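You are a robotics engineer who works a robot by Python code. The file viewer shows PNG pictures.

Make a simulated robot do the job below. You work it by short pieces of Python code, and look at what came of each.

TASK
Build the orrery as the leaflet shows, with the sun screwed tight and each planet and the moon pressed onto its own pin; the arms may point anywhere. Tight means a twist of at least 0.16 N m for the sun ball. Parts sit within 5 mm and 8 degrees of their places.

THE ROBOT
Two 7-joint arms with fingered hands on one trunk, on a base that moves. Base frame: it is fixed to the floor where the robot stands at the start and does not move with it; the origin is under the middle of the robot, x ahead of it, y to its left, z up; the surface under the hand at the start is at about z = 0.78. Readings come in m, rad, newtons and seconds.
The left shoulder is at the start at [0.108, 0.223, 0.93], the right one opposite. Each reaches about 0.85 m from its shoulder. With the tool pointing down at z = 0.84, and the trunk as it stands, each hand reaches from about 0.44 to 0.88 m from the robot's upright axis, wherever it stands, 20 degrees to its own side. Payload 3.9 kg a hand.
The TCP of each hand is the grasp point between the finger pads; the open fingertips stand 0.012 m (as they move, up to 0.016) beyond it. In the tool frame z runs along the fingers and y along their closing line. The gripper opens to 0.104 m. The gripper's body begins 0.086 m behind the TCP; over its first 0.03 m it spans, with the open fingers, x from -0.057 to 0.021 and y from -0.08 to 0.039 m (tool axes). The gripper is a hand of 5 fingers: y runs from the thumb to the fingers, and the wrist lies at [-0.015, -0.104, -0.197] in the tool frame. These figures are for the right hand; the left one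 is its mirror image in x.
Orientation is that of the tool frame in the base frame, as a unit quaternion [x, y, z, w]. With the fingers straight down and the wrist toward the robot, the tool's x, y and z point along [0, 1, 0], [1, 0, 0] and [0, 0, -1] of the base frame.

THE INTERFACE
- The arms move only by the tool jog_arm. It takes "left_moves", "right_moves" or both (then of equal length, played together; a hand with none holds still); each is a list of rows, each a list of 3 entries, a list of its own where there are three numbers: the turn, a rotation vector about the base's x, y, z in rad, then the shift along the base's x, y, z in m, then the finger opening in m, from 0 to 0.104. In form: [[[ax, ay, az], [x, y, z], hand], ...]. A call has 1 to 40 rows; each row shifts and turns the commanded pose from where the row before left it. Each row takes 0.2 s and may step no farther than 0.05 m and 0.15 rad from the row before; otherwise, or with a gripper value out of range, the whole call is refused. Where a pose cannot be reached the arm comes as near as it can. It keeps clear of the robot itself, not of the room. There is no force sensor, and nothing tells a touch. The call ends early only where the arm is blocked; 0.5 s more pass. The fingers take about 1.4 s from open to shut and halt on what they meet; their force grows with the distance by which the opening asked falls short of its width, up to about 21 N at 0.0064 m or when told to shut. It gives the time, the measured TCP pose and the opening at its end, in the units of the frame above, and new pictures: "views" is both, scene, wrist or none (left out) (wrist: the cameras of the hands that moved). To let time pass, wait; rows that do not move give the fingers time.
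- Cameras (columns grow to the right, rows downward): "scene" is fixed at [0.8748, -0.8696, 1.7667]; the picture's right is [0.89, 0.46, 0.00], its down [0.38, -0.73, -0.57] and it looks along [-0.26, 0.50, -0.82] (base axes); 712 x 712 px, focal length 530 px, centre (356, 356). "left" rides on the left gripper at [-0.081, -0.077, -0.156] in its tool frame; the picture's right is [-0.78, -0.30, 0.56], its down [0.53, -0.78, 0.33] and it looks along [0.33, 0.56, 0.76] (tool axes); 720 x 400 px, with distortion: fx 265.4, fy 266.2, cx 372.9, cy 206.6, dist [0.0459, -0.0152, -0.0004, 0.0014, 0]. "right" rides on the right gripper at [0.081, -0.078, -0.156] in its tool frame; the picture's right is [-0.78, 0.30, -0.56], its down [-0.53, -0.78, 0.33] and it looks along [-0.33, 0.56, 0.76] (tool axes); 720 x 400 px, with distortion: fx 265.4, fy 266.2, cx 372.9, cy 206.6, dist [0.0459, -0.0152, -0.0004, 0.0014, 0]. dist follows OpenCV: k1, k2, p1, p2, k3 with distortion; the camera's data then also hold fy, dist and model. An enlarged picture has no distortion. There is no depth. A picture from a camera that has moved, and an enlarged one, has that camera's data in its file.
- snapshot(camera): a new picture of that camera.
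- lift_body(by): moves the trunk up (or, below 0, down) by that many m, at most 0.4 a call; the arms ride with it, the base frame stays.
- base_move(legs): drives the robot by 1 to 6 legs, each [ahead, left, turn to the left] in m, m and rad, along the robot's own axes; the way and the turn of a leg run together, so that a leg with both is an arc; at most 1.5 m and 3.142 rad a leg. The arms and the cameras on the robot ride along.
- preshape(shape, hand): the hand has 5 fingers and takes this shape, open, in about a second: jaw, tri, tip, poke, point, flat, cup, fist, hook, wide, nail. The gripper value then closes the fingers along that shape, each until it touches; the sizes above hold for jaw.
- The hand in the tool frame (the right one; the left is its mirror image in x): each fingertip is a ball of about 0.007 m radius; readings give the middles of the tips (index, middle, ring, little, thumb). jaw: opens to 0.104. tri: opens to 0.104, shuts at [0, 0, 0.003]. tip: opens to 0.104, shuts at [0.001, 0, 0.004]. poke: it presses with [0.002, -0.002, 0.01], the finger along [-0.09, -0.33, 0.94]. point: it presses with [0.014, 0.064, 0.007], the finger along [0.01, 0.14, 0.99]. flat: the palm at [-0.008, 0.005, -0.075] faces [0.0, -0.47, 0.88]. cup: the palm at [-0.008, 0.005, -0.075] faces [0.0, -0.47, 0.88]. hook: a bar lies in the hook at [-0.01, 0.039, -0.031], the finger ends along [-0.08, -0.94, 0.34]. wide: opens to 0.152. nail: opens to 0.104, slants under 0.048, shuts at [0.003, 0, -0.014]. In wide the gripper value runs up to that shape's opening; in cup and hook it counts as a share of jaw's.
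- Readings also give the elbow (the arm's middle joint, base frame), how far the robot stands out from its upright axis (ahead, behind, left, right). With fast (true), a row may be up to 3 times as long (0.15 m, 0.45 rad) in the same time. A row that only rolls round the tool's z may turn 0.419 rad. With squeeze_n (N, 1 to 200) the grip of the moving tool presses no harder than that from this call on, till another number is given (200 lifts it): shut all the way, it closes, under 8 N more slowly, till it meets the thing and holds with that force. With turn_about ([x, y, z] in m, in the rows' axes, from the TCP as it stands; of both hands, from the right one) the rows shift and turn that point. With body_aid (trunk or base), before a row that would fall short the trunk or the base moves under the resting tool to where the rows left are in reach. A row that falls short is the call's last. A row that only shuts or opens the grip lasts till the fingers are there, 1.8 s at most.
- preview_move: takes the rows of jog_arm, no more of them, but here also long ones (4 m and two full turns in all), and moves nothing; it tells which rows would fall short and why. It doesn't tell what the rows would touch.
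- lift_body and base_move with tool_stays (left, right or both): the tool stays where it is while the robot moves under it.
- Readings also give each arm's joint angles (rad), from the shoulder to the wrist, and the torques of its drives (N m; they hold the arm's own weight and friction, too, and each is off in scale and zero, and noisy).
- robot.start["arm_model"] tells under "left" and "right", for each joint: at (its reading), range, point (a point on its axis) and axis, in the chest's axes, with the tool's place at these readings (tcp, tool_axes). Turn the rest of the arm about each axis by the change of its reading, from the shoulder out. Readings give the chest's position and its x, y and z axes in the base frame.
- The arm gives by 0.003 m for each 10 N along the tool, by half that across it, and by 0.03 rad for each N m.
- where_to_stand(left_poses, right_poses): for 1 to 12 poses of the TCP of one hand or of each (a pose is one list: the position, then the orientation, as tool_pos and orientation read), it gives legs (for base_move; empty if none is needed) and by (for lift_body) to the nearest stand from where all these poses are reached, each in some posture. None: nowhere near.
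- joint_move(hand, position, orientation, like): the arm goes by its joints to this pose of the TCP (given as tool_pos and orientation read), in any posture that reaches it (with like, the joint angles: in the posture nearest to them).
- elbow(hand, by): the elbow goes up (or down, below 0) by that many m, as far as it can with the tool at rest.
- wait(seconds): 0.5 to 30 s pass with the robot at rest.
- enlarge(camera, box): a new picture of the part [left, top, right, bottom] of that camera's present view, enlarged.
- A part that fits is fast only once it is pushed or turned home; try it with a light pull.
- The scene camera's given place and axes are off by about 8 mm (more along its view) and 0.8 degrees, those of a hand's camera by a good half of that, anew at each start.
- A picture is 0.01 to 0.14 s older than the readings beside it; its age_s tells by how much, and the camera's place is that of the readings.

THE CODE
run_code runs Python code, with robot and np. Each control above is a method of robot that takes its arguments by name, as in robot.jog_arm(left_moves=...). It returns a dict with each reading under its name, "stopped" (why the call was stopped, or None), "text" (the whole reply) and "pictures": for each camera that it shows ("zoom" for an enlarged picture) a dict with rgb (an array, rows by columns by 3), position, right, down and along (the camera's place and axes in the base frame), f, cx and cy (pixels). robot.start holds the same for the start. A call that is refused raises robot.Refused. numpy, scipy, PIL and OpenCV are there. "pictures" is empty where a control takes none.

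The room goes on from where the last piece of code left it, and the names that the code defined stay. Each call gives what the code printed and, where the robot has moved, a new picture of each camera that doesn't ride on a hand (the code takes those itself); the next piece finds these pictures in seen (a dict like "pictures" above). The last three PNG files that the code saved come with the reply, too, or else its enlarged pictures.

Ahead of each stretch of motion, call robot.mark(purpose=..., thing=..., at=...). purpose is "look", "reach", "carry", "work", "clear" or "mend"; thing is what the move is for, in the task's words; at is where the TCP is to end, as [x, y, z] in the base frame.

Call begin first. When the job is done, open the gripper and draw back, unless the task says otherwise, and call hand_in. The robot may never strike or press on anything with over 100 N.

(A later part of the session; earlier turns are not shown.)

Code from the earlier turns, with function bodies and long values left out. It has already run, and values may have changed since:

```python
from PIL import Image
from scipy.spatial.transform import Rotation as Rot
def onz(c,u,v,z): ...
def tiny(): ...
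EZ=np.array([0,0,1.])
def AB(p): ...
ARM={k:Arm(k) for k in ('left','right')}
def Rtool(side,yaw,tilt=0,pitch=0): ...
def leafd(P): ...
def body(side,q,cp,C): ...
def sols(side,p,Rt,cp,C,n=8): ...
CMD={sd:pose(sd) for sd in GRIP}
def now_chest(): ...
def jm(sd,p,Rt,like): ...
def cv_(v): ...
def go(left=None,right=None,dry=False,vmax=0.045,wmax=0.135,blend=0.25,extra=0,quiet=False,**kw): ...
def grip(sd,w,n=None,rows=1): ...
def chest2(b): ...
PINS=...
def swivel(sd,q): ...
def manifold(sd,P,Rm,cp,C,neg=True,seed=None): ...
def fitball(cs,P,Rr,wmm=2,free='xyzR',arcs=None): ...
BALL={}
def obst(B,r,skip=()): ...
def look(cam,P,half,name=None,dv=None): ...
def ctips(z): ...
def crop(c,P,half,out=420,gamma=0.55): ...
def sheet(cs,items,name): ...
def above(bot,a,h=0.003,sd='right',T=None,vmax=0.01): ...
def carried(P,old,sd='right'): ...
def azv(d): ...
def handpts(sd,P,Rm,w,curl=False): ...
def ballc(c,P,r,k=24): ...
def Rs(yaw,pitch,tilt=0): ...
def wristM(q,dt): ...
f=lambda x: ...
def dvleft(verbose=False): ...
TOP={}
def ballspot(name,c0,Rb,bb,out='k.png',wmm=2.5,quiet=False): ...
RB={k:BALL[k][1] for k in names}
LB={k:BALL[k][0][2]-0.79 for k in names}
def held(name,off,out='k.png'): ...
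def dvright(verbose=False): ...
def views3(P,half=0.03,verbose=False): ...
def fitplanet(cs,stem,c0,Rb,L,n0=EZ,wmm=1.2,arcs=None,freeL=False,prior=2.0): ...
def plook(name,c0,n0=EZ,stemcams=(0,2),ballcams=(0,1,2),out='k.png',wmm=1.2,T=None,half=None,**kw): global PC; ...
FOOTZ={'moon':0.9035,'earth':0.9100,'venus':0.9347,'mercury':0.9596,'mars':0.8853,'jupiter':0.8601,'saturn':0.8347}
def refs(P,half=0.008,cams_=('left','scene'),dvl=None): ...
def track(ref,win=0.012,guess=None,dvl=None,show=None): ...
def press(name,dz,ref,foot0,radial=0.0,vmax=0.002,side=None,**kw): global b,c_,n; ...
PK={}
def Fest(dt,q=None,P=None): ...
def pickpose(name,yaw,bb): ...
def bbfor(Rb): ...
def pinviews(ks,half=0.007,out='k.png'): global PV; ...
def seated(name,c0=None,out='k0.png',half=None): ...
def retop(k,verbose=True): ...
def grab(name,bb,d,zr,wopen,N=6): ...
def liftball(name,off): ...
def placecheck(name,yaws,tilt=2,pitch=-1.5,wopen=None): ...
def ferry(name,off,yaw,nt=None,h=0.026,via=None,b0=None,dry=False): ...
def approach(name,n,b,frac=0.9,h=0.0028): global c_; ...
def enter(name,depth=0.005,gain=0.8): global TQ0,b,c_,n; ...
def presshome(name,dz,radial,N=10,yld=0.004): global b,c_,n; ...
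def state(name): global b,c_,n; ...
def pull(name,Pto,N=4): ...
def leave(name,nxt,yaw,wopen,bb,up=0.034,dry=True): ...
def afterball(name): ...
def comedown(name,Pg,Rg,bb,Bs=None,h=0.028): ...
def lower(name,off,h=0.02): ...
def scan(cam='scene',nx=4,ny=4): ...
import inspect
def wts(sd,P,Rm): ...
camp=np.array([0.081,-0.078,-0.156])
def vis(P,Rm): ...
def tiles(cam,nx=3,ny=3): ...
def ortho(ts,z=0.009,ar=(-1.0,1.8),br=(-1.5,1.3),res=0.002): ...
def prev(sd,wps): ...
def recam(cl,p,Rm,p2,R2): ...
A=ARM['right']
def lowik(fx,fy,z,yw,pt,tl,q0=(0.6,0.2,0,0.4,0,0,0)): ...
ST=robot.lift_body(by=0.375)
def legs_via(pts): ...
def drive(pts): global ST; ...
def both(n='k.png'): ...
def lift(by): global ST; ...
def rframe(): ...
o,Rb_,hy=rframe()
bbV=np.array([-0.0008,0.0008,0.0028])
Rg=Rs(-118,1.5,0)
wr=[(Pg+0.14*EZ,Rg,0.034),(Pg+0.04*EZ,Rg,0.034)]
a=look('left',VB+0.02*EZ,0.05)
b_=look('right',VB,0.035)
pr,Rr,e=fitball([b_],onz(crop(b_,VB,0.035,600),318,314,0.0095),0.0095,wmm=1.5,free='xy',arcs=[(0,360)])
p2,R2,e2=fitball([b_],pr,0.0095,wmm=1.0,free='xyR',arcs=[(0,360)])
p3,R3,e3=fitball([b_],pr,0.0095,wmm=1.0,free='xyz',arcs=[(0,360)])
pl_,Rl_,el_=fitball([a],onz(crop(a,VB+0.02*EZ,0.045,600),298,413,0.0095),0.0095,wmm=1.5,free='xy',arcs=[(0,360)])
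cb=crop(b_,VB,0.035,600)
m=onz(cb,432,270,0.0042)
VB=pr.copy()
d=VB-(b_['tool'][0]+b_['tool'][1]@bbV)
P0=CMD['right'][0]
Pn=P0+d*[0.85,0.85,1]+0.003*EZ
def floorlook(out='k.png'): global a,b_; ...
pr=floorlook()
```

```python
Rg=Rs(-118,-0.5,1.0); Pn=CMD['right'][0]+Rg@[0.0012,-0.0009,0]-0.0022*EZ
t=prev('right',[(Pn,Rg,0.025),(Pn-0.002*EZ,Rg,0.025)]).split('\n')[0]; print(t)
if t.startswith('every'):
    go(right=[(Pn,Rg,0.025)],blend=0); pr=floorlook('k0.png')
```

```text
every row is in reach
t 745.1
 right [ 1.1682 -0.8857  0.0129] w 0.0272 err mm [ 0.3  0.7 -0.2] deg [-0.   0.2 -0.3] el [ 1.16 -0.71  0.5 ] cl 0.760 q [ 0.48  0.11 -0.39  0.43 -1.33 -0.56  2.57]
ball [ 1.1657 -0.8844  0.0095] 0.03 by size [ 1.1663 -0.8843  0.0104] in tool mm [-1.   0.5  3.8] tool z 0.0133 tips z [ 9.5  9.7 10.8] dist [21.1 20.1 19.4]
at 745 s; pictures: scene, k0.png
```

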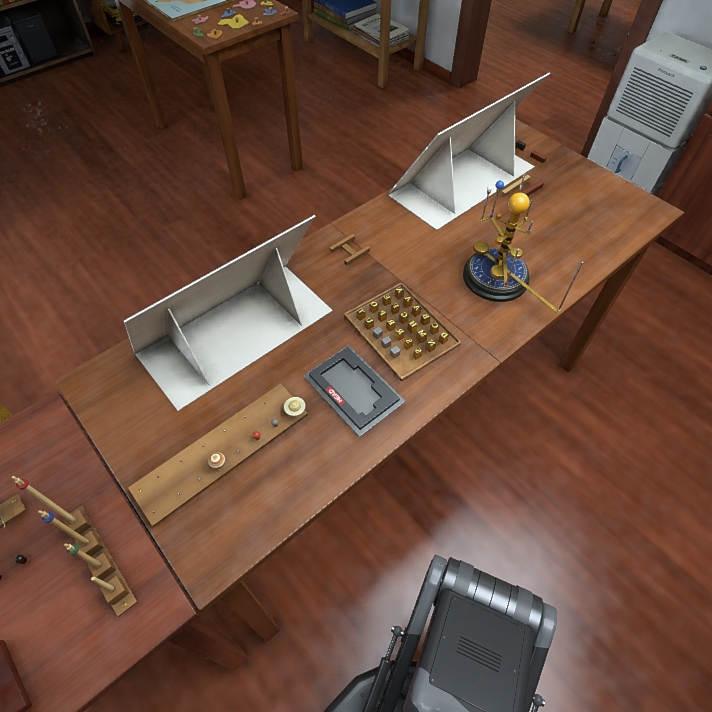

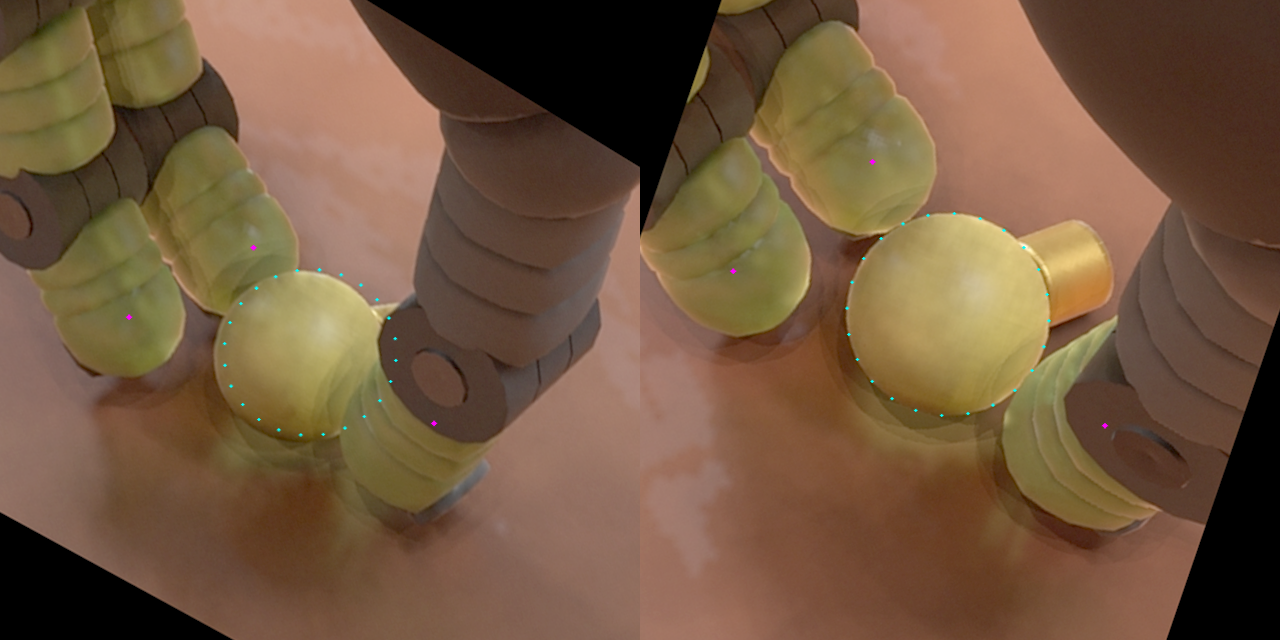

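```python
go(right=[(CMD['right'][0]-0.0008*EZ,Rg,0.025)],blend=0,quiet=True)
grip('right',0.0,4)
pr=floorlook(); print(ST['right_fingertips'])
```

```text
t 745.9
 right [ 1.1681 -0.8858  0.0124] w 0.0245 err mm [0.1 0.5 0.1] deg [-0.   0.1 -0.3] el [ 1.16 -0.71  0.5 ] cl 0.760 q [ 0.49  0.11 -0.4   0.42 -1.34 -0.56  2.57]
t 746.6
 right [ 1.1699 -0.8848  0.0117] w 0.0097 err mm [ 2.   1.6 -0.6] deg [ 0.3 -0.  -0.3] el [ 1.16 -0.71  0.5 ] cl 0.762 q [ 0.48  0.11 -0.39  0.43 -1.33 -0.56  2.56]
ball [ 1.1682 -0.8809  0.0095] 0.06 by size [ 1.1681 -0.881   0.0094] in tool mm [-1.  -2.6  2.6] tool z 0.0122 tips z [8.3 7.4 7.5] dist [17.7 15.6 15.8]
[[0.009, 0.0119, 0.004], [-0.0091, 0.0105, 0.0047], [-0.0255, -0.0063, -0.0545], [-0.0363, -0.0082, -0.0624], [-0.0012, -0.0183, 0.0046]]
at 747 s; pictures: scene, k.png
```

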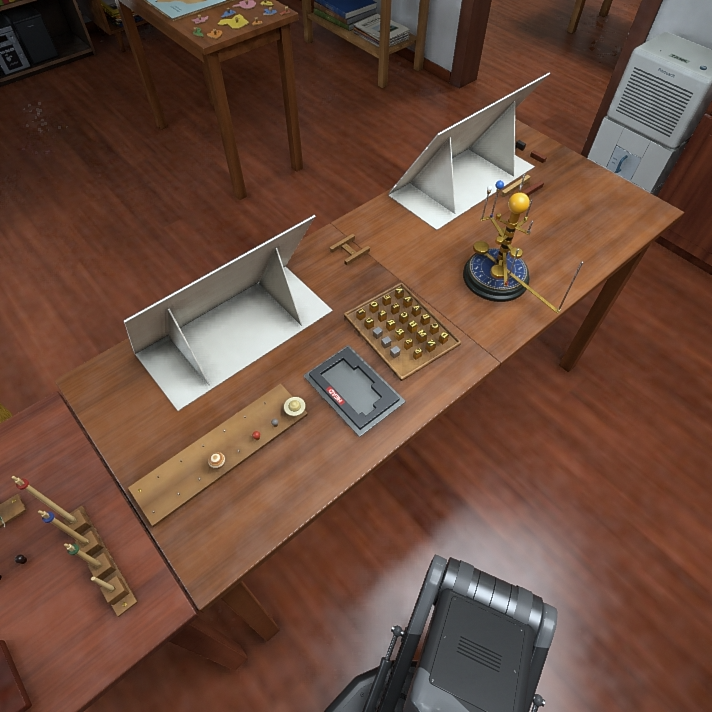

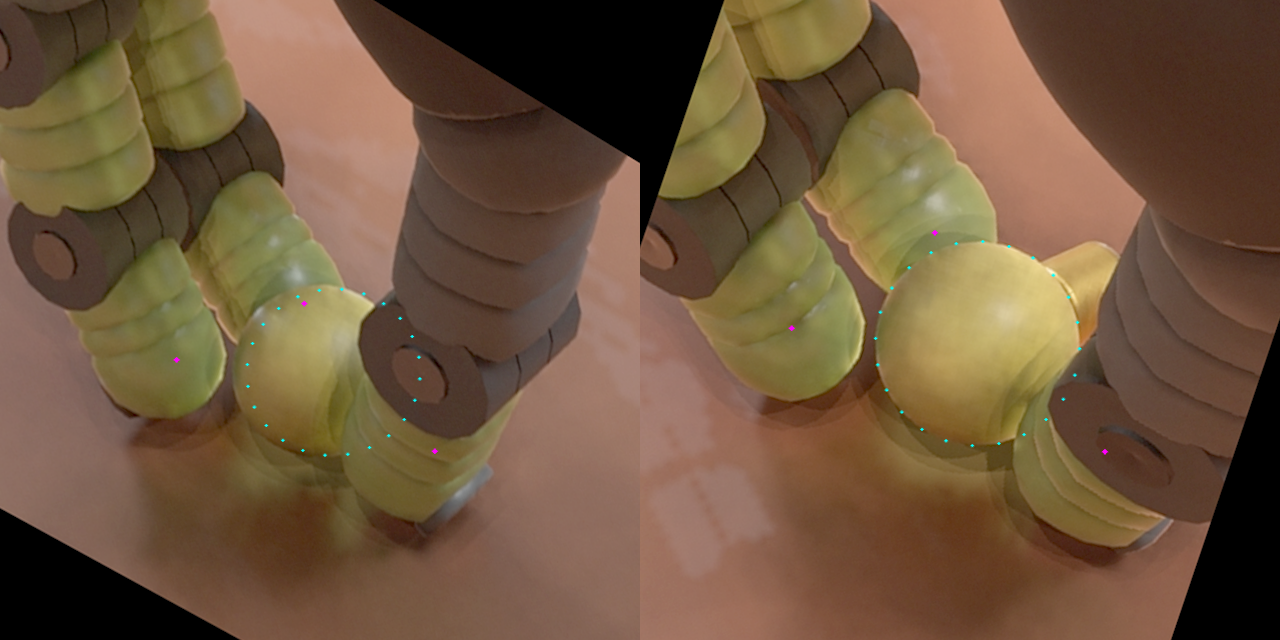

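```python
go(right=[(CMD['right'][0]+0.004*EZ,Rg,0.0)],blend=0,extra=2)
def inhand(off,out='k.png',left=True,R=0.00945):
    global a,b_
    z_=look('right',CMD['right'][0],0.03); pe=z_['tool'][0]+z_['tool'][1]@off; b_=look('right',pe,0.028)
    p3,_,e3=fitball([b_],pe,R,wmm=2.0,free='xyz',arcs=[(0,360)]); T_,R_=b_['tool']; t_=ctips(b_)[[0,1,4]]; o_=R_.T@(p3-T_)
    tt=np.array(ST['right_fingertips'])[[0,1,4]]; nrm=np.cross(tt[1]-tt[0],tt[2]-tt[0]); nrm/=np.linalg.norm(nrm); nrm*=np.sign(nrm[2])
    print('t %.1f'%ST['clock'],'ball',AB(p3),'%.2f'%e3,'in tool mm',(o_*1000).round(1),'dist',(np.linalg.norm(t_-p3,axis=1)*1000).round(1),'beyond the tips %.1f'%((o_-tt[0])@nrm*1000),'w',ST['right_width'],(tt*1000).round(1).tolist())
    cs=[crop(b_,p3,0.028,560)]
    if left: a=look('left',p3,0.04); cs=[crop(a,p3,0.032,560)]+cs
    sheet(cs,[ballc(b_,p3,R,24),*t_],out); return o_
off=inhand(np.array([-0.001,-0.0026,0.0026]))
```

```text
t 747.6
 right [ 1.1682 -0.8857  0.0149] w 0.0062 err mm [ 0.3  0.7 -1.4] deg [ 0.1  0.1 -0.3] el [ 1.15 -0.7   0.5 ] cl 0.761 q [ 0.46  0.12 -0.37  0.48 -1.3  -0.56  2.51]
t 747.6 ball [ 1.1675 -0.8831  0.013 ] 0.04 in tool mm [-1.  -2.2  2.4] dist [14.4 15.5 14.3] beyond the tips -1.8 w 0.0062 [[9.6, 7.5, 3.9], [-7.9, 11.4, 4.8], [0.3, -16.4, 3.8]]
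at 748 s; pictures: scene, k.png
```

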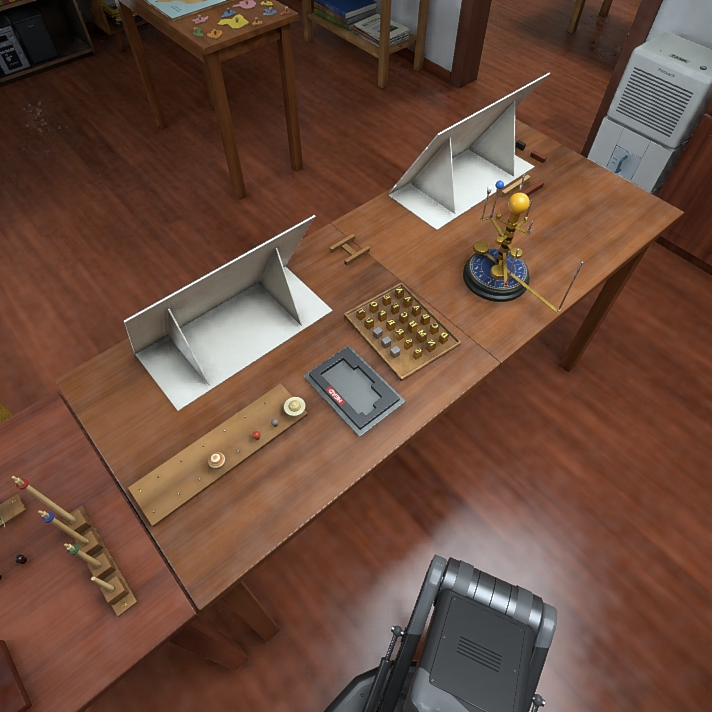

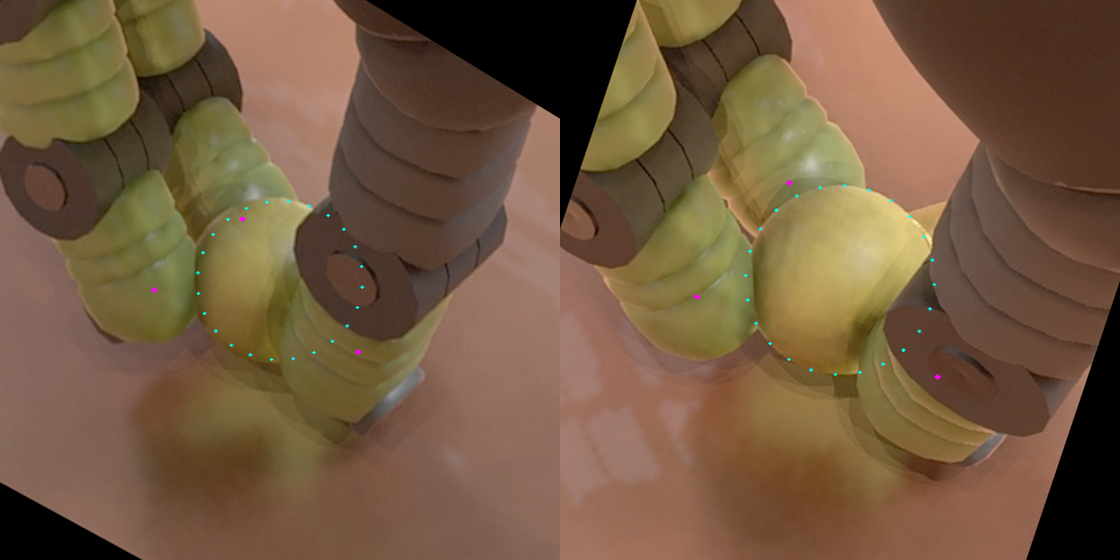

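```python
go(right=[(CMD['right'][0]+0.008*EZ,Rg,0.0)],blend=0)
off=inhand(off,'k0.png')
ST=robot.wait(seconds=5)
off=inhand(off)
```

```text
t 748.2
 right [ 1.1675 -0.8851  0.0248] w 0.0063 err mm [-0.5  1.2  0.5] deg [ 0.1  0.3 -0.2] el [ 1.14 -0.69  0.5 ] cl 0.761 q [ 0.4   0.13 -0.32  0.62 -1.23 -0.57  2.37]
t 748.2 ball [ 1.1655 -0.8815  0.0213] 0.05 in tool mm [-1.6 -1.7  3.4] dist [14.5 14.6 14.8] beyond the tips -0.9 w 0.0063 [[9.6, 7.5, 3.9], [-7.9, 11.4, 4.8], [0.3, -16.4, 3.8]]
t 753.2 ball [ 1.1661 -0.8815  0.0219] 0.06 in tool mm [-1.2 -2.1  2.7] dist [14.5 14.4 14.5] beyond the tips -1.1 w 0.0055 [[9.6, 7.5, 3.9], [-8.6, 10.2, 3.7], [0.3, -16.4, 3.8]]
at 753 s; pictures: scene, k0.png, k.png
```

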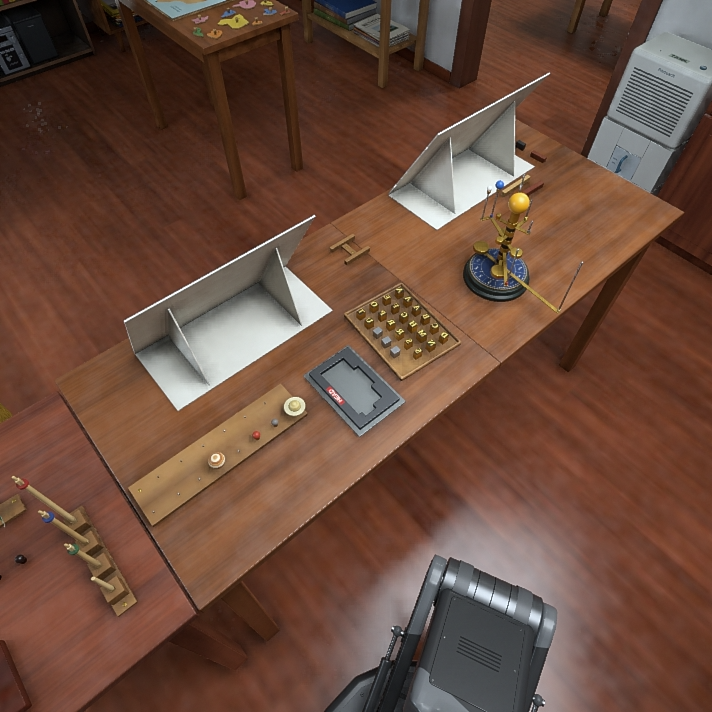

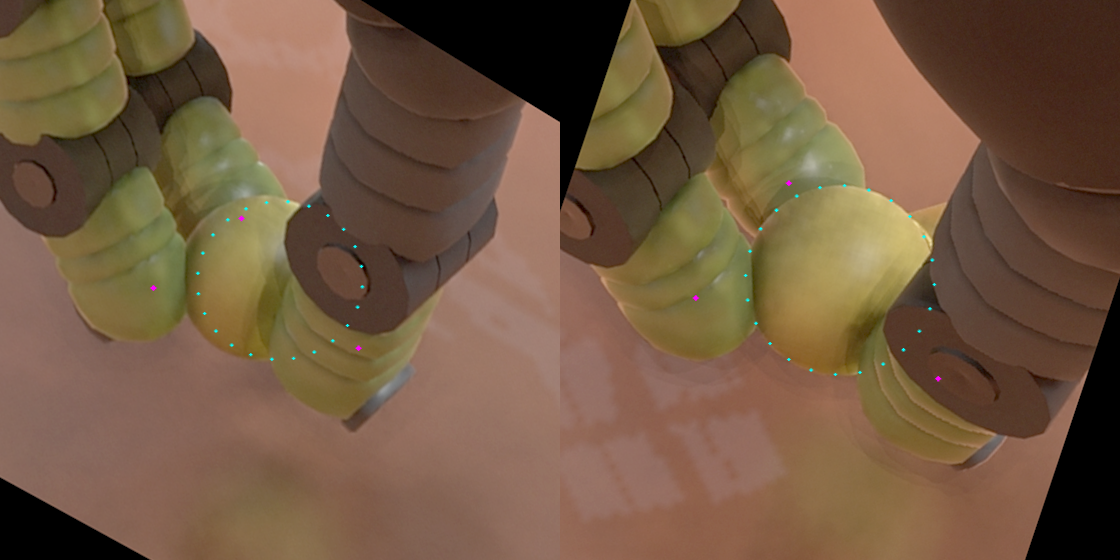

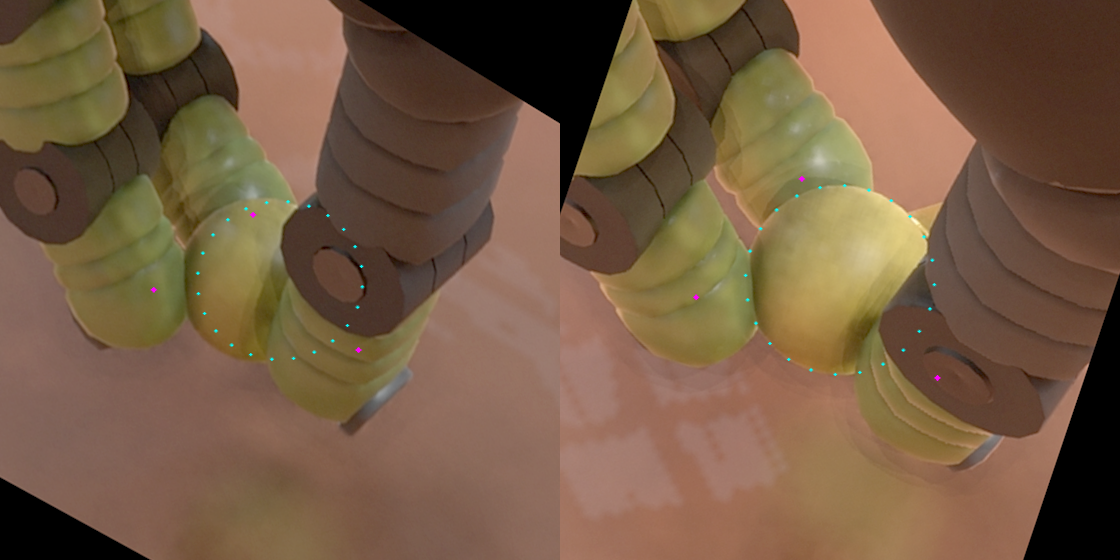

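```python
def rawhand():
    return robot.enlarge(camera='right',box=[330,205,420,290])['pictures']['zoom']['rgb']
ims=[rawhand()]
for i in range(2):
    ST=robot.wait(seconds=4); ims.append(rawhand()); off=inhand(off)
print(ims[0].shape)
Image.fromarray(np.hstack([(255*(x/255.)**0.6).astype(np.uint8) for x in ims])).save('k0.png')
```

```text
t 757.2 ball [ 1.1653 -0.8814  0.0214] 0.06 in tool mm [-2.  -1.7  3.2] dist [14.9 14.4 14.5] beyond the tips -0.6 w 0.0051 [[9.6, 7.5, 3.9], [-8.9, 10.9, 4.1], [-1.4, -16.2, 3.4]]
t 761.2 ball [ 1.1654 -0.8814  0.0213] 0.06 in tool mm [-1.9 -1.8  3.3] dist [14.8 14.6 14.6] beyond the tips -0.8 w 0.0056 [[9.6, 7.5, 3.9], [-8.9, 10.9, 4.1], [-0.3, -16.3, 4.0]]
(399, 720, 3)
at 761 s; pictures: scene, k.png
```

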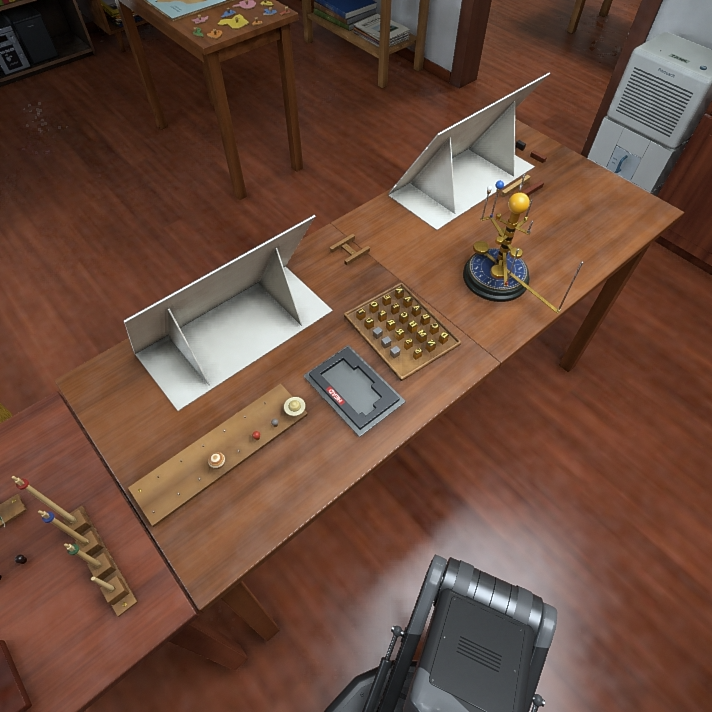

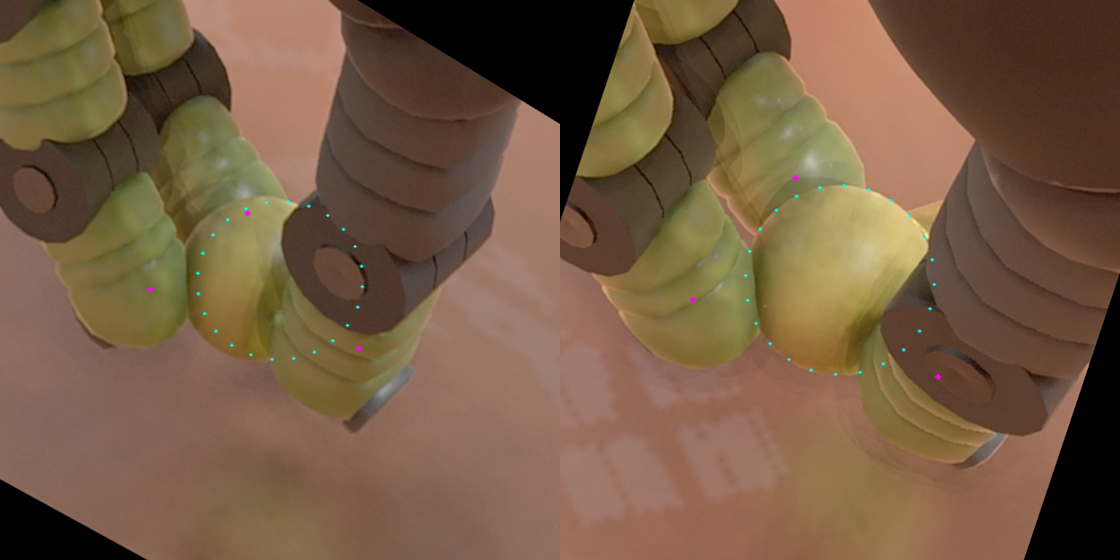

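```python
robot.mark(purpose='mend',thing='Venus (carry it back to its pin)',at=(TOP['venus']+0.03*EZ).tolist())
cp,C=now_chest(); QL=np.array([-0.272,0.119,-0.131,1.754,-0.065,-0.138,-0.028]); QR=np.array([-0.26,0.12,-0.13,1.74,-0.06,-0.14,-0.03])
t,Rm,_,_=ARM['right'].fk(QR); Pt=C@t+cp+Rb_@[0.015,0,0.01]; Rt=C@Rm
w=[(CMD['right'][0]+0.05*EZ,Rg,0.0),(CMD['right'][0]+0.13*EZ+Rb_@[0.01,0.02,0],Rs(hy-42,0,0),0.0),(Pt,Rt,0.0)]
tt=prev('right',w).split('\n')[0]; print(tt)
if tt.startswith('every'):
    go(right=w,vmax=0.03,wmax=0.1,blend=0); off=inhand(off,left=False)
    t,Rm,_,_=ARM['left'].fk(QL); jm('left',C@t+cp,C@Rm,QL); print(ST['stands out']); off=inhand(off,left=False)
```

```text
every row is in reach
t 764.8
 right [ 1.2844 -0.8174  0.223 ] w 0.0054 err mm [0.1 1.1 0.8] deg [-0.1 -0.1 -0. ] el [ 0.97 -0.63  0.58] cl 0.659 q [-0.06  0.58 -0.64  1.79 -0.98 -0.53  1.34]
t 764.8 ball [ 1.2806 -0.8181  0.2182] 0.04 in tool mm [-2.3 -1.3  3.8] dist [14.  13.9 15.1] beyond the tips -0.3 w 0.0054 [[9.3, 6.5, 4.5], [-8.9, 10.9, 4.1], [-0.3, -16.3, 4.0]]
t 768.0 stopped None base [ 1.324 -0.463] h -65.9 chest [ 1.373 -0.572  0.847]
 left tcp [ 1.6073 -0.6556  0.2153] w 0.0453 elbow [ 1.53 -0.29  0.58] cl 1.103 q [-0.27  0.12 -0.13  1.76 -0.05 -0.14 -0.04]
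 right tcp [ 1.2843 -0.8169  0.2231] w 0.0054 elbow [ 0.97 -0.63  0.58] cl 0.659 q [-0.06  0.58 -0.64  1.79 -0.98 -0.53  1.34]
[0.379, 0.467, 0.315, 0.472]
t 768.0 ball [ 1.2806 -0.8178  0.2182] 0.03 in tool mm [-2.4 -1.2  4. ] dist [14.3 13.7 15.3] beyond the tips -0.0 w 0.0054 [[9.0, 7.5, 4.0], [-8.9, 10.9, 4.1], [-0.3, -16.3, 4.0]]
at 768 s; pictures: scene, k.png
```

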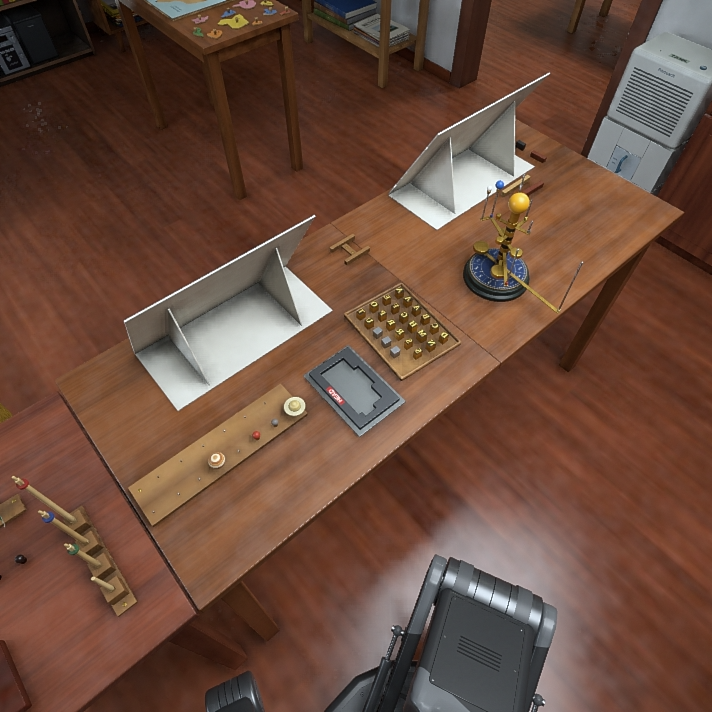

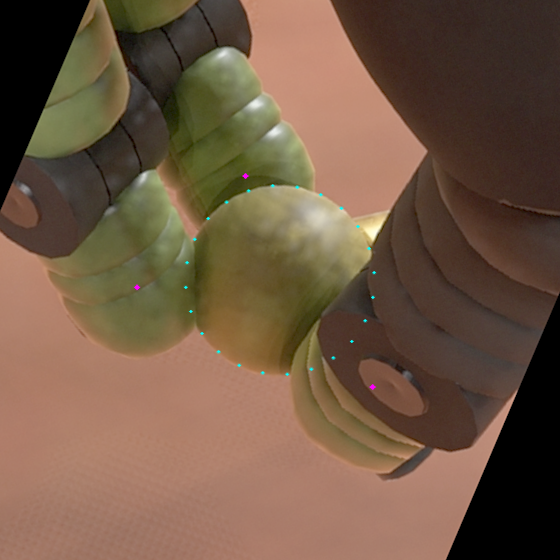

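```python
def inhand2(out='k.png',R=0.00945):
    global b_,off
    z_=look('right',CMD['right'][0],0.03); pe=z_['tool'][0]+z_['tool'][1]@off; b_=look('right',pe,0.028)
    p3,_,e3=fitball([b_],pe,R,wmm=2.0,free='xyz',arcs=[(0,360)]); T_,R_=b_['tool']; t_=ctips(b_)[[0,1,4]]; v=p3-b_['position']; v/=np.linalg.norm(v)
    ss=np.linspace(-0.004,0.004,81); dd=np.array([np.linalg.norm(t_-(p3+s*v),axis=1) for s in ss]); s=ss[np.argmin(np.abs(dd[:,:2].mean(1)-dd[:,2]))]; p3=p3+0.7*s*v; off=R_.T@(p3-T_)
    tt=np.array(ST['right_fingertips'])[[0,1,4]]; nrm=np.cross(tt[1]-tt[0],tt[2]-tt[0]); nrm/=np.linalg.norm(nrm); nrm*=np.sign(nrm[2])
    print('t %.1f'%ST['clock'],'in tool mm',(off*1000).round(1),'%.2f s %.1f'%(e3,s*1000),'dist',(np.linalg.norm(t_-p3,axis=1)*1000).round(1),'beyond the tips %.1f'%((off-tt[0])@nrm*1000),'w',ST['right_width'],(tt*1000).round(1).tolist())
    sheet([crop(b_,p3,0.028,460)],[ballc(b_,p3,R,24),*t_],out)
inhand2()
cp,C=now_chest(); q0=np.array(ST['right_joint angles']); P,Rm=CMD['right']
q1,ok=A.ik(C.T@(P-cp),C.T@Rm,QR); print(q1,ok)
for s in np.linspace(0,1,6):
    t,R_,pts,_=A.fk(q0+(q1-q0)*s); print((Rb_.T@(C@t+cp-o)).round(3),(Rb_.T@(C@pts[3]+cp-o)).round(3),np.degrees(Rot.from_matrix(C@R_@Rm.T).magnitude()).round(1))
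```

```text
t 768.0 in tool mm [-1.8 -1.7  3. ] 0.03 s -1.9 dist [14.2 14.5 14.7] beyond the tips -1.1 w 0.0054 [[9.0, 7.5, 4.0], [-8.9, 10.9, 4.1], [-0.3, -16.3, 4.0]]
[-0.2411  0.1321 -0.1343  1.7849 -0.0508 -0.2032 -0.0248] True
[ 0.307 -0.181  0.225] [ 0.011 -0.391  0.586] 0.3
[ 0.304 -0.173  0.219] [-0.005 -0.367  0.58 ] 2.8
[ 0.304 -0.167  0.216] [-0.02  -0.342  0.576] 4.4
[ 0.305 -0.164  0.217] [-0.035 -0.316  0.576] 4.5
[ 0.307 -0.168  0.219] [-0.048 -0.289  0.577] 3.1
[ 0.308 -0.181  0.222] [-0.06  -0.262  0.581] 0.0
at 768 s; pictures: k.png
```

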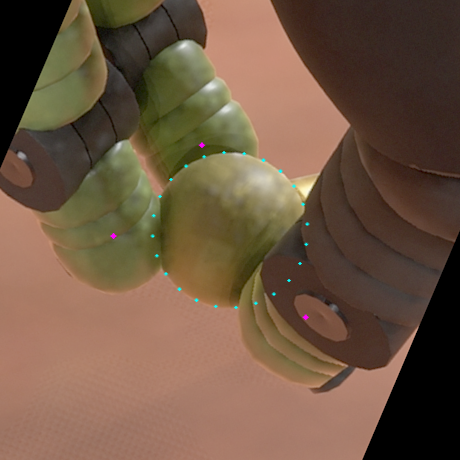

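```python
jm('right',P+Rb_@[0.005,0,0.005],Rm,q1); print(ST['stands out']); inhand2('k0.png')
if ST['stands out'][3]<0.34 and ST['right_width']>0.003:
    drive([(1.29,-0.15,-90),(1.295,1.0,-90)]); inhand2()
```

```text
t 770.8 stopped None base [ 1.324 -0.463] h -65.9 chest [ 1.373 -0.571  0.847]
 left tcp [ 1.6073 -0.6553  0.2152] w 0.0453 elbow [ 1.53 -0.29  0.58] cl 1.103 q [-0.27  0.12 -0.13  1.76 -0.05 -0.14 -0.04]
 right tcp [ 1.2853 -0.8238  0.2271] w 0.0065 elbow [ 1.06 -0.52  0.58] cl 0.707 q [-0.24  0.14 -0.14  1.81 -0.08 -0.23  0.02]
[0.379, 0.467, 0.315, 0.325]
t 770.8 in tool mm [-2.6 -0.9  4. ] 0.04 s 0.4 dist [14.4 13.6 13.9] beyond the tips -0.3 w 0.0065 [[9.0, 7.5, 4.0], [-8.7, 11.1, 5.8], [-1.4, -14.7, 3.1]]
[[-0.316, 0.032, -0.42], [-1.15, 0.005, 0.0]] t 778.3 None base [1.3135 1.0207] h -91.2
t 778.3 in tool mm [-1.9 -1.5  3. ] 0.03 s 0.0 dist [14.2 14.3 14.2] beyond the tips -0.5 w 0.0066 [[9.0, 7.5, 4.0], [-9.4, 10.6, 4.2], [-0.7, -15.7, 2.8]]
at 778 s; pictures: scene, k0.png, k.png
```

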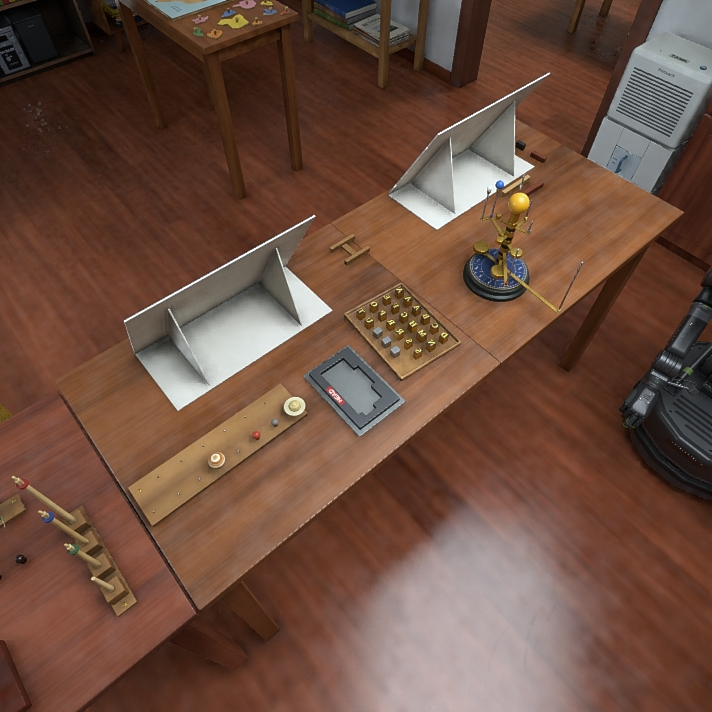

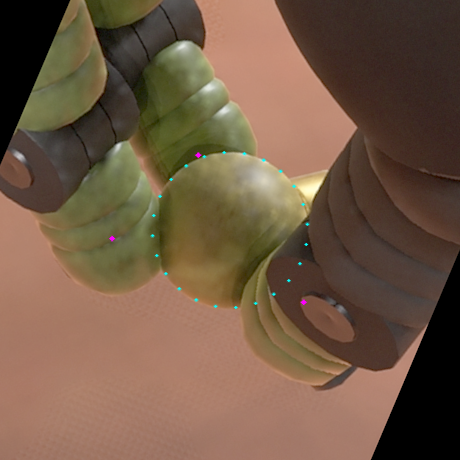

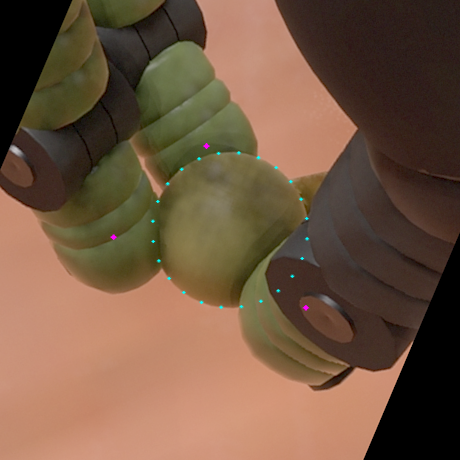

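```python
drive([(0.92,1.39,0),(-0.1,1.39,0)]); inhand2()
```

```text
[[-0.601, -0.025, 1.591], [-1.02, 0.0, -0.0]] t 787.1 None base [-0.0754  1.4012] h -0.6
t 787.1 in tool mm [-1.6 -1.8  2.4] 0.02 s -0.4 dist [14.2 13.4 13.9] beyond the tips -1.2 w 0.0069 [[9.0, 7.5, 4.0], [-7.7, 10.0, 4.2], [-0.1, -15.7, 3.0]]
at 787 s; pictures: scene, k.png
```

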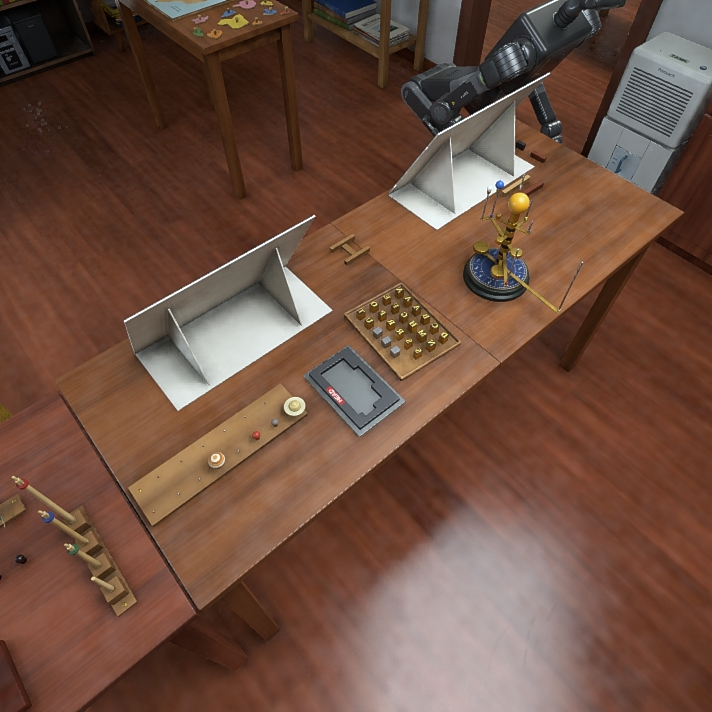

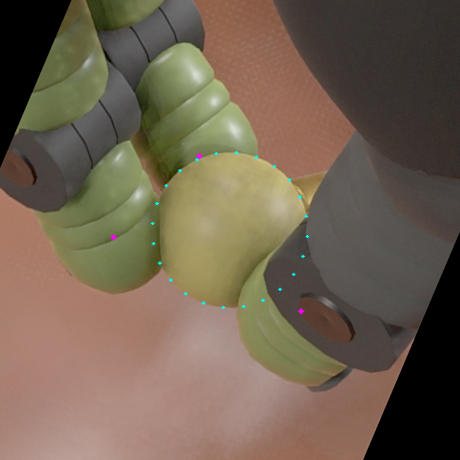

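```python
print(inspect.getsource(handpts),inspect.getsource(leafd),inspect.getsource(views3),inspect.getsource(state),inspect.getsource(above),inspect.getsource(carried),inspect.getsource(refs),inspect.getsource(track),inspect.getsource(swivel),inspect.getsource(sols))
for k,(p,top,rr) in PINS.items(): print(k,AB(p).round(3),round(top,3),rr)
for k,(p,rr) in BALL.items(): print('B',k,AB(p).round(3),rr)
print(PK,FOOTZ)
tiny()
```

```text
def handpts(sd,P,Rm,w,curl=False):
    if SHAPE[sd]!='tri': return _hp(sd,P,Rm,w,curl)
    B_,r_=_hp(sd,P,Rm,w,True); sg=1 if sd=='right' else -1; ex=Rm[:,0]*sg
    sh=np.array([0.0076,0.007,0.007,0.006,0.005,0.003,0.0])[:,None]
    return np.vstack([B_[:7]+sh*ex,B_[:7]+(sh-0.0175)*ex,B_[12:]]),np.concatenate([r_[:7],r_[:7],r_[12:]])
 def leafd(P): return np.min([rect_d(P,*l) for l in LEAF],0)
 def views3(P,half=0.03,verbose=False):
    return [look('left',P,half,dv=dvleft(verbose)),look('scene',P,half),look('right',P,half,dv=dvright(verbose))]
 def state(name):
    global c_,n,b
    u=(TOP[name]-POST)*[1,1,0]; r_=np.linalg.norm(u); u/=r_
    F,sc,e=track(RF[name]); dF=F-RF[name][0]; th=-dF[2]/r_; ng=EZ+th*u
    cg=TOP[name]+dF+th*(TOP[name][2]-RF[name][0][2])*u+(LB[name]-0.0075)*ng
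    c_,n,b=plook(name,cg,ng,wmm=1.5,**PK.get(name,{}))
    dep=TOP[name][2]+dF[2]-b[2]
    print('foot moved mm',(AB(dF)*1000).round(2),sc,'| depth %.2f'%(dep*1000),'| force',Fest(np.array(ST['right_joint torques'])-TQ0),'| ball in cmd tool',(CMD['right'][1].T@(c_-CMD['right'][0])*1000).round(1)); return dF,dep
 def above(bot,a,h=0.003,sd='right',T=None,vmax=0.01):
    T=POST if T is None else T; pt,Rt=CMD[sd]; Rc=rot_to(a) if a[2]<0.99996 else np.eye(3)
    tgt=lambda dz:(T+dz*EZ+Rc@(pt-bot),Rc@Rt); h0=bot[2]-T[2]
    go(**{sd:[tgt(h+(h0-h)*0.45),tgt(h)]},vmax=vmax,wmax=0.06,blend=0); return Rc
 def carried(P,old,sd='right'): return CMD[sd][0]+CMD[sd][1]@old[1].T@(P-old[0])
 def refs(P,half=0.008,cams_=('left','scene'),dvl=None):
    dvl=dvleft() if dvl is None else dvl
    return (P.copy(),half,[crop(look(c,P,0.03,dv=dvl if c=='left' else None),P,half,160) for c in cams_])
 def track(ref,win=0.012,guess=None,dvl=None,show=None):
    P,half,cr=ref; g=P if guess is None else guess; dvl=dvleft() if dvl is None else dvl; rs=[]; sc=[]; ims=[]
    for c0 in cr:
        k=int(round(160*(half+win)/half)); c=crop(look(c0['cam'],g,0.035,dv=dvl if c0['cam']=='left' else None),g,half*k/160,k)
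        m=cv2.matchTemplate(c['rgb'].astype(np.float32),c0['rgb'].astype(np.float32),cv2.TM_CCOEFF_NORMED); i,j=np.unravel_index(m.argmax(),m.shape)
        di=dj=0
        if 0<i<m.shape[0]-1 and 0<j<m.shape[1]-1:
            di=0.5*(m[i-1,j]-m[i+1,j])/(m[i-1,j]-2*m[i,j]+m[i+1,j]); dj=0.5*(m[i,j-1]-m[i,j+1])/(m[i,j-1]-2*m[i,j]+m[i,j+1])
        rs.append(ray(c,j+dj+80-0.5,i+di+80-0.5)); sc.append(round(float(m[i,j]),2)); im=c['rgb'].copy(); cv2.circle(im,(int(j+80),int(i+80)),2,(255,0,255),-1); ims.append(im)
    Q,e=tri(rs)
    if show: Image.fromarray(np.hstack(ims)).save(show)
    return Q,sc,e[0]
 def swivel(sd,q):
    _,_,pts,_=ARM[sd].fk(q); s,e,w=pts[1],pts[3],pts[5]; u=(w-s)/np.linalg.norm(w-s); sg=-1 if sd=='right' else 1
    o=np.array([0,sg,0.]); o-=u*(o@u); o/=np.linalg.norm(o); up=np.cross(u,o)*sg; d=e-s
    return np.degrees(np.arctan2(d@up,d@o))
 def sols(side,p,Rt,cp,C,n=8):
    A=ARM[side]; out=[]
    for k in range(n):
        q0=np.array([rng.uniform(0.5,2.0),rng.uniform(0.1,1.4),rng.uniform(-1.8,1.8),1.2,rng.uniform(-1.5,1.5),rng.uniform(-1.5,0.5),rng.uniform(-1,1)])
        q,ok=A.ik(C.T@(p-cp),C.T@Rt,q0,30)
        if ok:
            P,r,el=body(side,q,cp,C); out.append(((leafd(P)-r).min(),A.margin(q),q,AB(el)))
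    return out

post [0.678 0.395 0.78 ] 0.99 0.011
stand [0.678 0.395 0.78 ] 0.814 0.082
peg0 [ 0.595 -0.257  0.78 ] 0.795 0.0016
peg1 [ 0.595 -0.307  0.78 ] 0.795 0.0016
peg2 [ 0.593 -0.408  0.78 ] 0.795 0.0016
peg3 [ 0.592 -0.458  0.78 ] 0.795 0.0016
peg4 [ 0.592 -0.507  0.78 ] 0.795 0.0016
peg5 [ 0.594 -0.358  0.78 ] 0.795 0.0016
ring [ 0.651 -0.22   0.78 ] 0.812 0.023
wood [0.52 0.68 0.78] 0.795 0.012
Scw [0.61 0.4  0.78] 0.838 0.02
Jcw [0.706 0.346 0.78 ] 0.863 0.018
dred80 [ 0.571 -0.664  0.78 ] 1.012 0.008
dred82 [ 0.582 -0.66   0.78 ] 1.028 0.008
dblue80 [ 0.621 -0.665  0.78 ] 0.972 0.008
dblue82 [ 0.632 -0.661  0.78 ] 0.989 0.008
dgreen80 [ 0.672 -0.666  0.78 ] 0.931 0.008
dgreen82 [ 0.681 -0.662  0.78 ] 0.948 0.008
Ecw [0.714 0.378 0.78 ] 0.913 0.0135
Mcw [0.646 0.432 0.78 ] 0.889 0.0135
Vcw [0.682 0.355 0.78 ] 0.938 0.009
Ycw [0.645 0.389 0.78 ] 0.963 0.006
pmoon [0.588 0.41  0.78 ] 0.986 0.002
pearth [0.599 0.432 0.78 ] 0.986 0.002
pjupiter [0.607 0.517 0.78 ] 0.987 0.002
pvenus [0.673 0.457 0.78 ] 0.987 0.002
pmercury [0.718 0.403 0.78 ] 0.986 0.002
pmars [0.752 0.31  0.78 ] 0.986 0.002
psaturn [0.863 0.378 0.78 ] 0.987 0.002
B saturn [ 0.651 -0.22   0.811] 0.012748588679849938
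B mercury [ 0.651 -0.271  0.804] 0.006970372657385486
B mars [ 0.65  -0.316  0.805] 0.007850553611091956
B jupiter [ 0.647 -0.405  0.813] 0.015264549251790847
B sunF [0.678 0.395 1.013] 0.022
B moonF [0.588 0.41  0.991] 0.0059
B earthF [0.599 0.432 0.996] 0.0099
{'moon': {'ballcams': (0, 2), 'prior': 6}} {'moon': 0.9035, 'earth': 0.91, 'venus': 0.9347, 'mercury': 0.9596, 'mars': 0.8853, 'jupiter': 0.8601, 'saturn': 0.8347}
at 787 s; pictures: t.png
```

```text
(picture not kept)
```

```python
ds=np.array([-0.927,-0.197,0.319]); ds/=np.linalg.norm(ds)
def Rside(psi,ds):
    """stem straight down; the fingers come from azimuth psi"""
    e3=-ds; e1=np.array([0,0,1.])-e3[2]*e3; e1/=np.linalg.norm(e1); Tm=np.stack([e1,np.cross(e3,e1),e3],1)
    f=-azv(psi); return np.stack([f,np.cross(EZ,f),EZ],1)@Tm.T
CV=TOP['venus']+(LB['venus']-0.0075-0.003)*EZ
for psi in range(-20,220,15):
    R_=Rside(psi,ds); P=CV-R_@off; B_,r_=handpts('right',P,R_,0.012,True); Bo,ro=handpts('right',P,R_,0.026,True)
    print(psi,'closed %.3f %s'%obst(B_,r_,('pvenus',)),'open %.3f %s'%obst(Bo,ro,('pvenus',)),'wrist',AB(P+R_@[-0.015,-0.104,-0.197]).round(3),'cam',AB(P+R_@camp).round(3),'low %.3f'%(B_[:,2]-r_).min())
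tiny()
```

```text
-20 closed 0.003 BsunF open -0.000 BsunF wrist [0.828 0.298 1.024] cam [0.764 0.327 1.105] low 0.962
-5 closed 0.001 psaturn open 0.001 psaturn wrist [0.864 0.343 1.024] cam [0.794 0.355 1.105] low 0.962
10 closed -0.001 psaturn open -0.001 psaturn wrist [0.887 0.396 1.024] cam [0.817 0.39  1.105] low 0.962
25 closed 0.026 BsunF open 0.022 BsunF wrist [0.896 0.454 1.024] cam [0.829 0.429 1.105] low 0.962
40 closed 0.028 BsunF open 0.025 BsunF wrist [0.889 0.512 1.024] cam [0.832 0.47  1.105] low 0.962
55 closed 0.030 BsunF open 0.028 BsunF wrist [0.868 0.565 1.024] cam [0.823 0.511 1.105] low 0.962
70 closed 0.033 BsunF open 0.033 BsunF wrist [0.833 0.612 1.024] cam [0.804 0.548 1.105] low 0.962
85 closed 0.029 pjupiter open 0.029 pjupiter wrist [0.788 0.648 1.024] cam [0.776 0.578 1.105] low 0.962
100 closed 0.008 pjupiter open 0.008 pjupiter wrist [0.734 0.671 1.024] cam [0.741 0.601 1.105] low 0.962
115 closed -0.006 pjupiter open -0.006 pjupiter wrist [0.677 0.68  1.024] cam [0.702 0.613 1.105] low 0.962
130 closed -0.006 pjupiter open -0.006 pjupiter wrist [0.619 0.673 1.024] cam [0.661 0.615 1.105] low 0.962
145 closed 0.000 pjupiter open 0.000 pjupiter wrist [0.565 0.652 1.024] cam [0.62  0.607 1.105] low 0.962
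160 closed -0.003 BearthF open -0.003 BearthF wrist [0.519 0.617 1.024] cam [0.583 0.588 1.105] low 0.962
175 closed -0.011 BearthF open -0.011 BearthF wrist [0.483 0.572 1.024] cam [0.553 0.56  1.105] low 0.962
190 closed -0.016 BmoonF open -0.016 BmoonF wrist [0.46  0.518 1.024] cam [0.53  0.525 1.105] low 0.962
205 closed -0.013 leaf open -0.013 leaf wrist [0.451 0.461 1.024] cam [0.517 0.486 1.105] low 0.962
at 787 s; pictures: t.png
```

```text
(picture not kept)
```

```python
def segd(p0,p1,B_,r_):
    v=p1-p0; s=((B_-p0)@v/(v@v)).clip(0,1); return (np.linalg.norm(p0+s[:,None]*v-B_,axis=1)-r_).min()
psi=75; RV=Rside(psi,ds); PV=CV-RV@off
for bs in [(1.2,0.95,-125),(1.2,0.85,-135),(1.2,0.75,-145),(1.2,0.7,-130),(1.2,0.6,-160),(1.2,0.85,-115)]:
    cp,C=chest2(bs); out=manifold('right',PV,RV,cp,C,True,np.array([0.5,0.3,0,1.3,1.2,-0.3,0]))+manifold('right',PV,RV,cp,C,False,np.array([0.5,0.3,0,1.3,1.2,0.3,0]))
    out=[m for m in out if m[2]>0.15]
    print(bs,len(out))
    for tgt in (-70,-40,-10):
        if out:
            m=min(out,key=lambda m:abs(m[0]-tgt)+3*abs(m[3][4])); print('   sw %.0f'%m[0],m[3].round(2),'el',AB(body('right',m[3],cp,C)[2]).round(2))
B_,r_=handpts('right',PV+0.012*EZ,RV,0.012,True); Mo=TOP['venus']+0.003*EZ
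for el in (-5,5,15,25):
    print(el,[(az,round(segd(Mo,Mo+0.4*(np.cos(np.radians(el))*azv(az)+np.sin(np.radians(el))*EZ),B_,r_)*1000,1)) for az in (-60,-40,-20,0,15,30)])
tiny()
```

```text
(1.2, 0.95, -125) 61
   sw -70 [ 0.56  0.04 -0.39  1.23 -0.91 -0.71  2.35] el [0.9  0.92 0.99]
   sw -40 [ 0.73  0.27 -0.85  1.23 -0.69 -0.94  2.64] el [0.82 0.93 1.03]
   sw -11 [ 1.    0.4  -1.37  1.23  2.7   1.1  -0.2 ] el [0.77 0.92 1.09]
(1.2, 0.85, -135) 93
   sw -71 [ 0.4   0.04 -0.4   1.48 -0.76 -0.65  2.13] el [0.93 0.9  0.96]
   sw -40 [ 0.6   0.32 -0.85  1.48 -0.66 -0.9   2.53] el [0.84 0.93 1.01]
   sw -15 [ 0.87  0.45 -1.29  1.48 -0.52 -1.07  2.83] el [0.78 0.92 1.07]
(1.2, 0.75, -145) 53
   sw -70 [ 0.27  0.07 -0.41  1.67 -0.54 -0.58  1.9 ] el [0.97 0.88 0.95]
   sw -40 [ 0.49  0.37 -0.83  1.67 -0.61 -0.81  2.42] el [0.87 0.92 0.99]
   sw -11 [ 0.84  0.54 -1.34  1.67 -0.54 -1.02  2.83] el [0.8  0.92 1.07]
(1.2, 0.7, -130) 97
   sw -70 [-0.04  0.32 -0.17  2.   -0.53 -0.66  2.02] el [0.94 0.89 0.95]
   sw -39 [ 0.14  0.72 -0.58  2.   -0.65 -0.93  2.56] el [0.83 0.93 1.01]
   sw -11 [ 0.61  0.97 -1.23  2.    2.54  1.18 -0.18] el [0.75 0.91 1.1 ]
(1.2, 0.6, -160) 69
   sw -69 [ 0.16  0.16 -0.37  1.82  0.02 -0.48  1.4 ] el [1.03 0.82 0.94]
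   sw -40 [ 0.38  0.49 -0.77  1.82 -0.41 -0.57  2.23] el [0.95 0.9  0.99]
   sw -10 [ 0.79  0.69 -1.35  1.82 -0.58 -0.78  2.83] el [0.87 0.92 1.08]
(1.2, 0.85, -115) 52
   sw -70 [ 0.15  0.3  -0.18  1.79 -0.73 -0.83  2.22] el [0.88 0.91 0.95]
   sw -39 [ 0.33  0.67 -0.63  1.79 -0.64 -1.11  2.63] el [0.78 0.93 1.02]
   sw -23 [ 0.54  0.82 -0.97  1.79 -0.55 -1.24  2.84] el [0.73 0.91 1.07]
-5 [(-60, np.float64(9.5)), (-40, np.float64(8.3)), (-20, np.float64(7.7)), (0, np.float64(8.0)), (15, np.float64(8.8)), (30, np.float64(9.7))]
5 [(-60, np.float64(8.2)), (-40, np.float64(6.5)), (-20, np.float64(5.6)), (0, np.float64(6.0)), (15, np.float64(7.1)), (30, np.float64(7.4))]
15 [(-60, np.float64(6.6)), (-40, np.float64(4.3)), (-20, np.float64(3.1)), (0, np.float64(3.7)), (15, np.float64(3.7)), (30, np.float64(3.5))]
25 [(-60, np.float64(4.9)), (-40, np.float64(2.0)), (-20, np.float64(0.3)), (0, np.float64(1.1)), (15, np.float64(-0.3)), (30, np.float64(-1.9))]
at 787 s; pictures: t.png
```

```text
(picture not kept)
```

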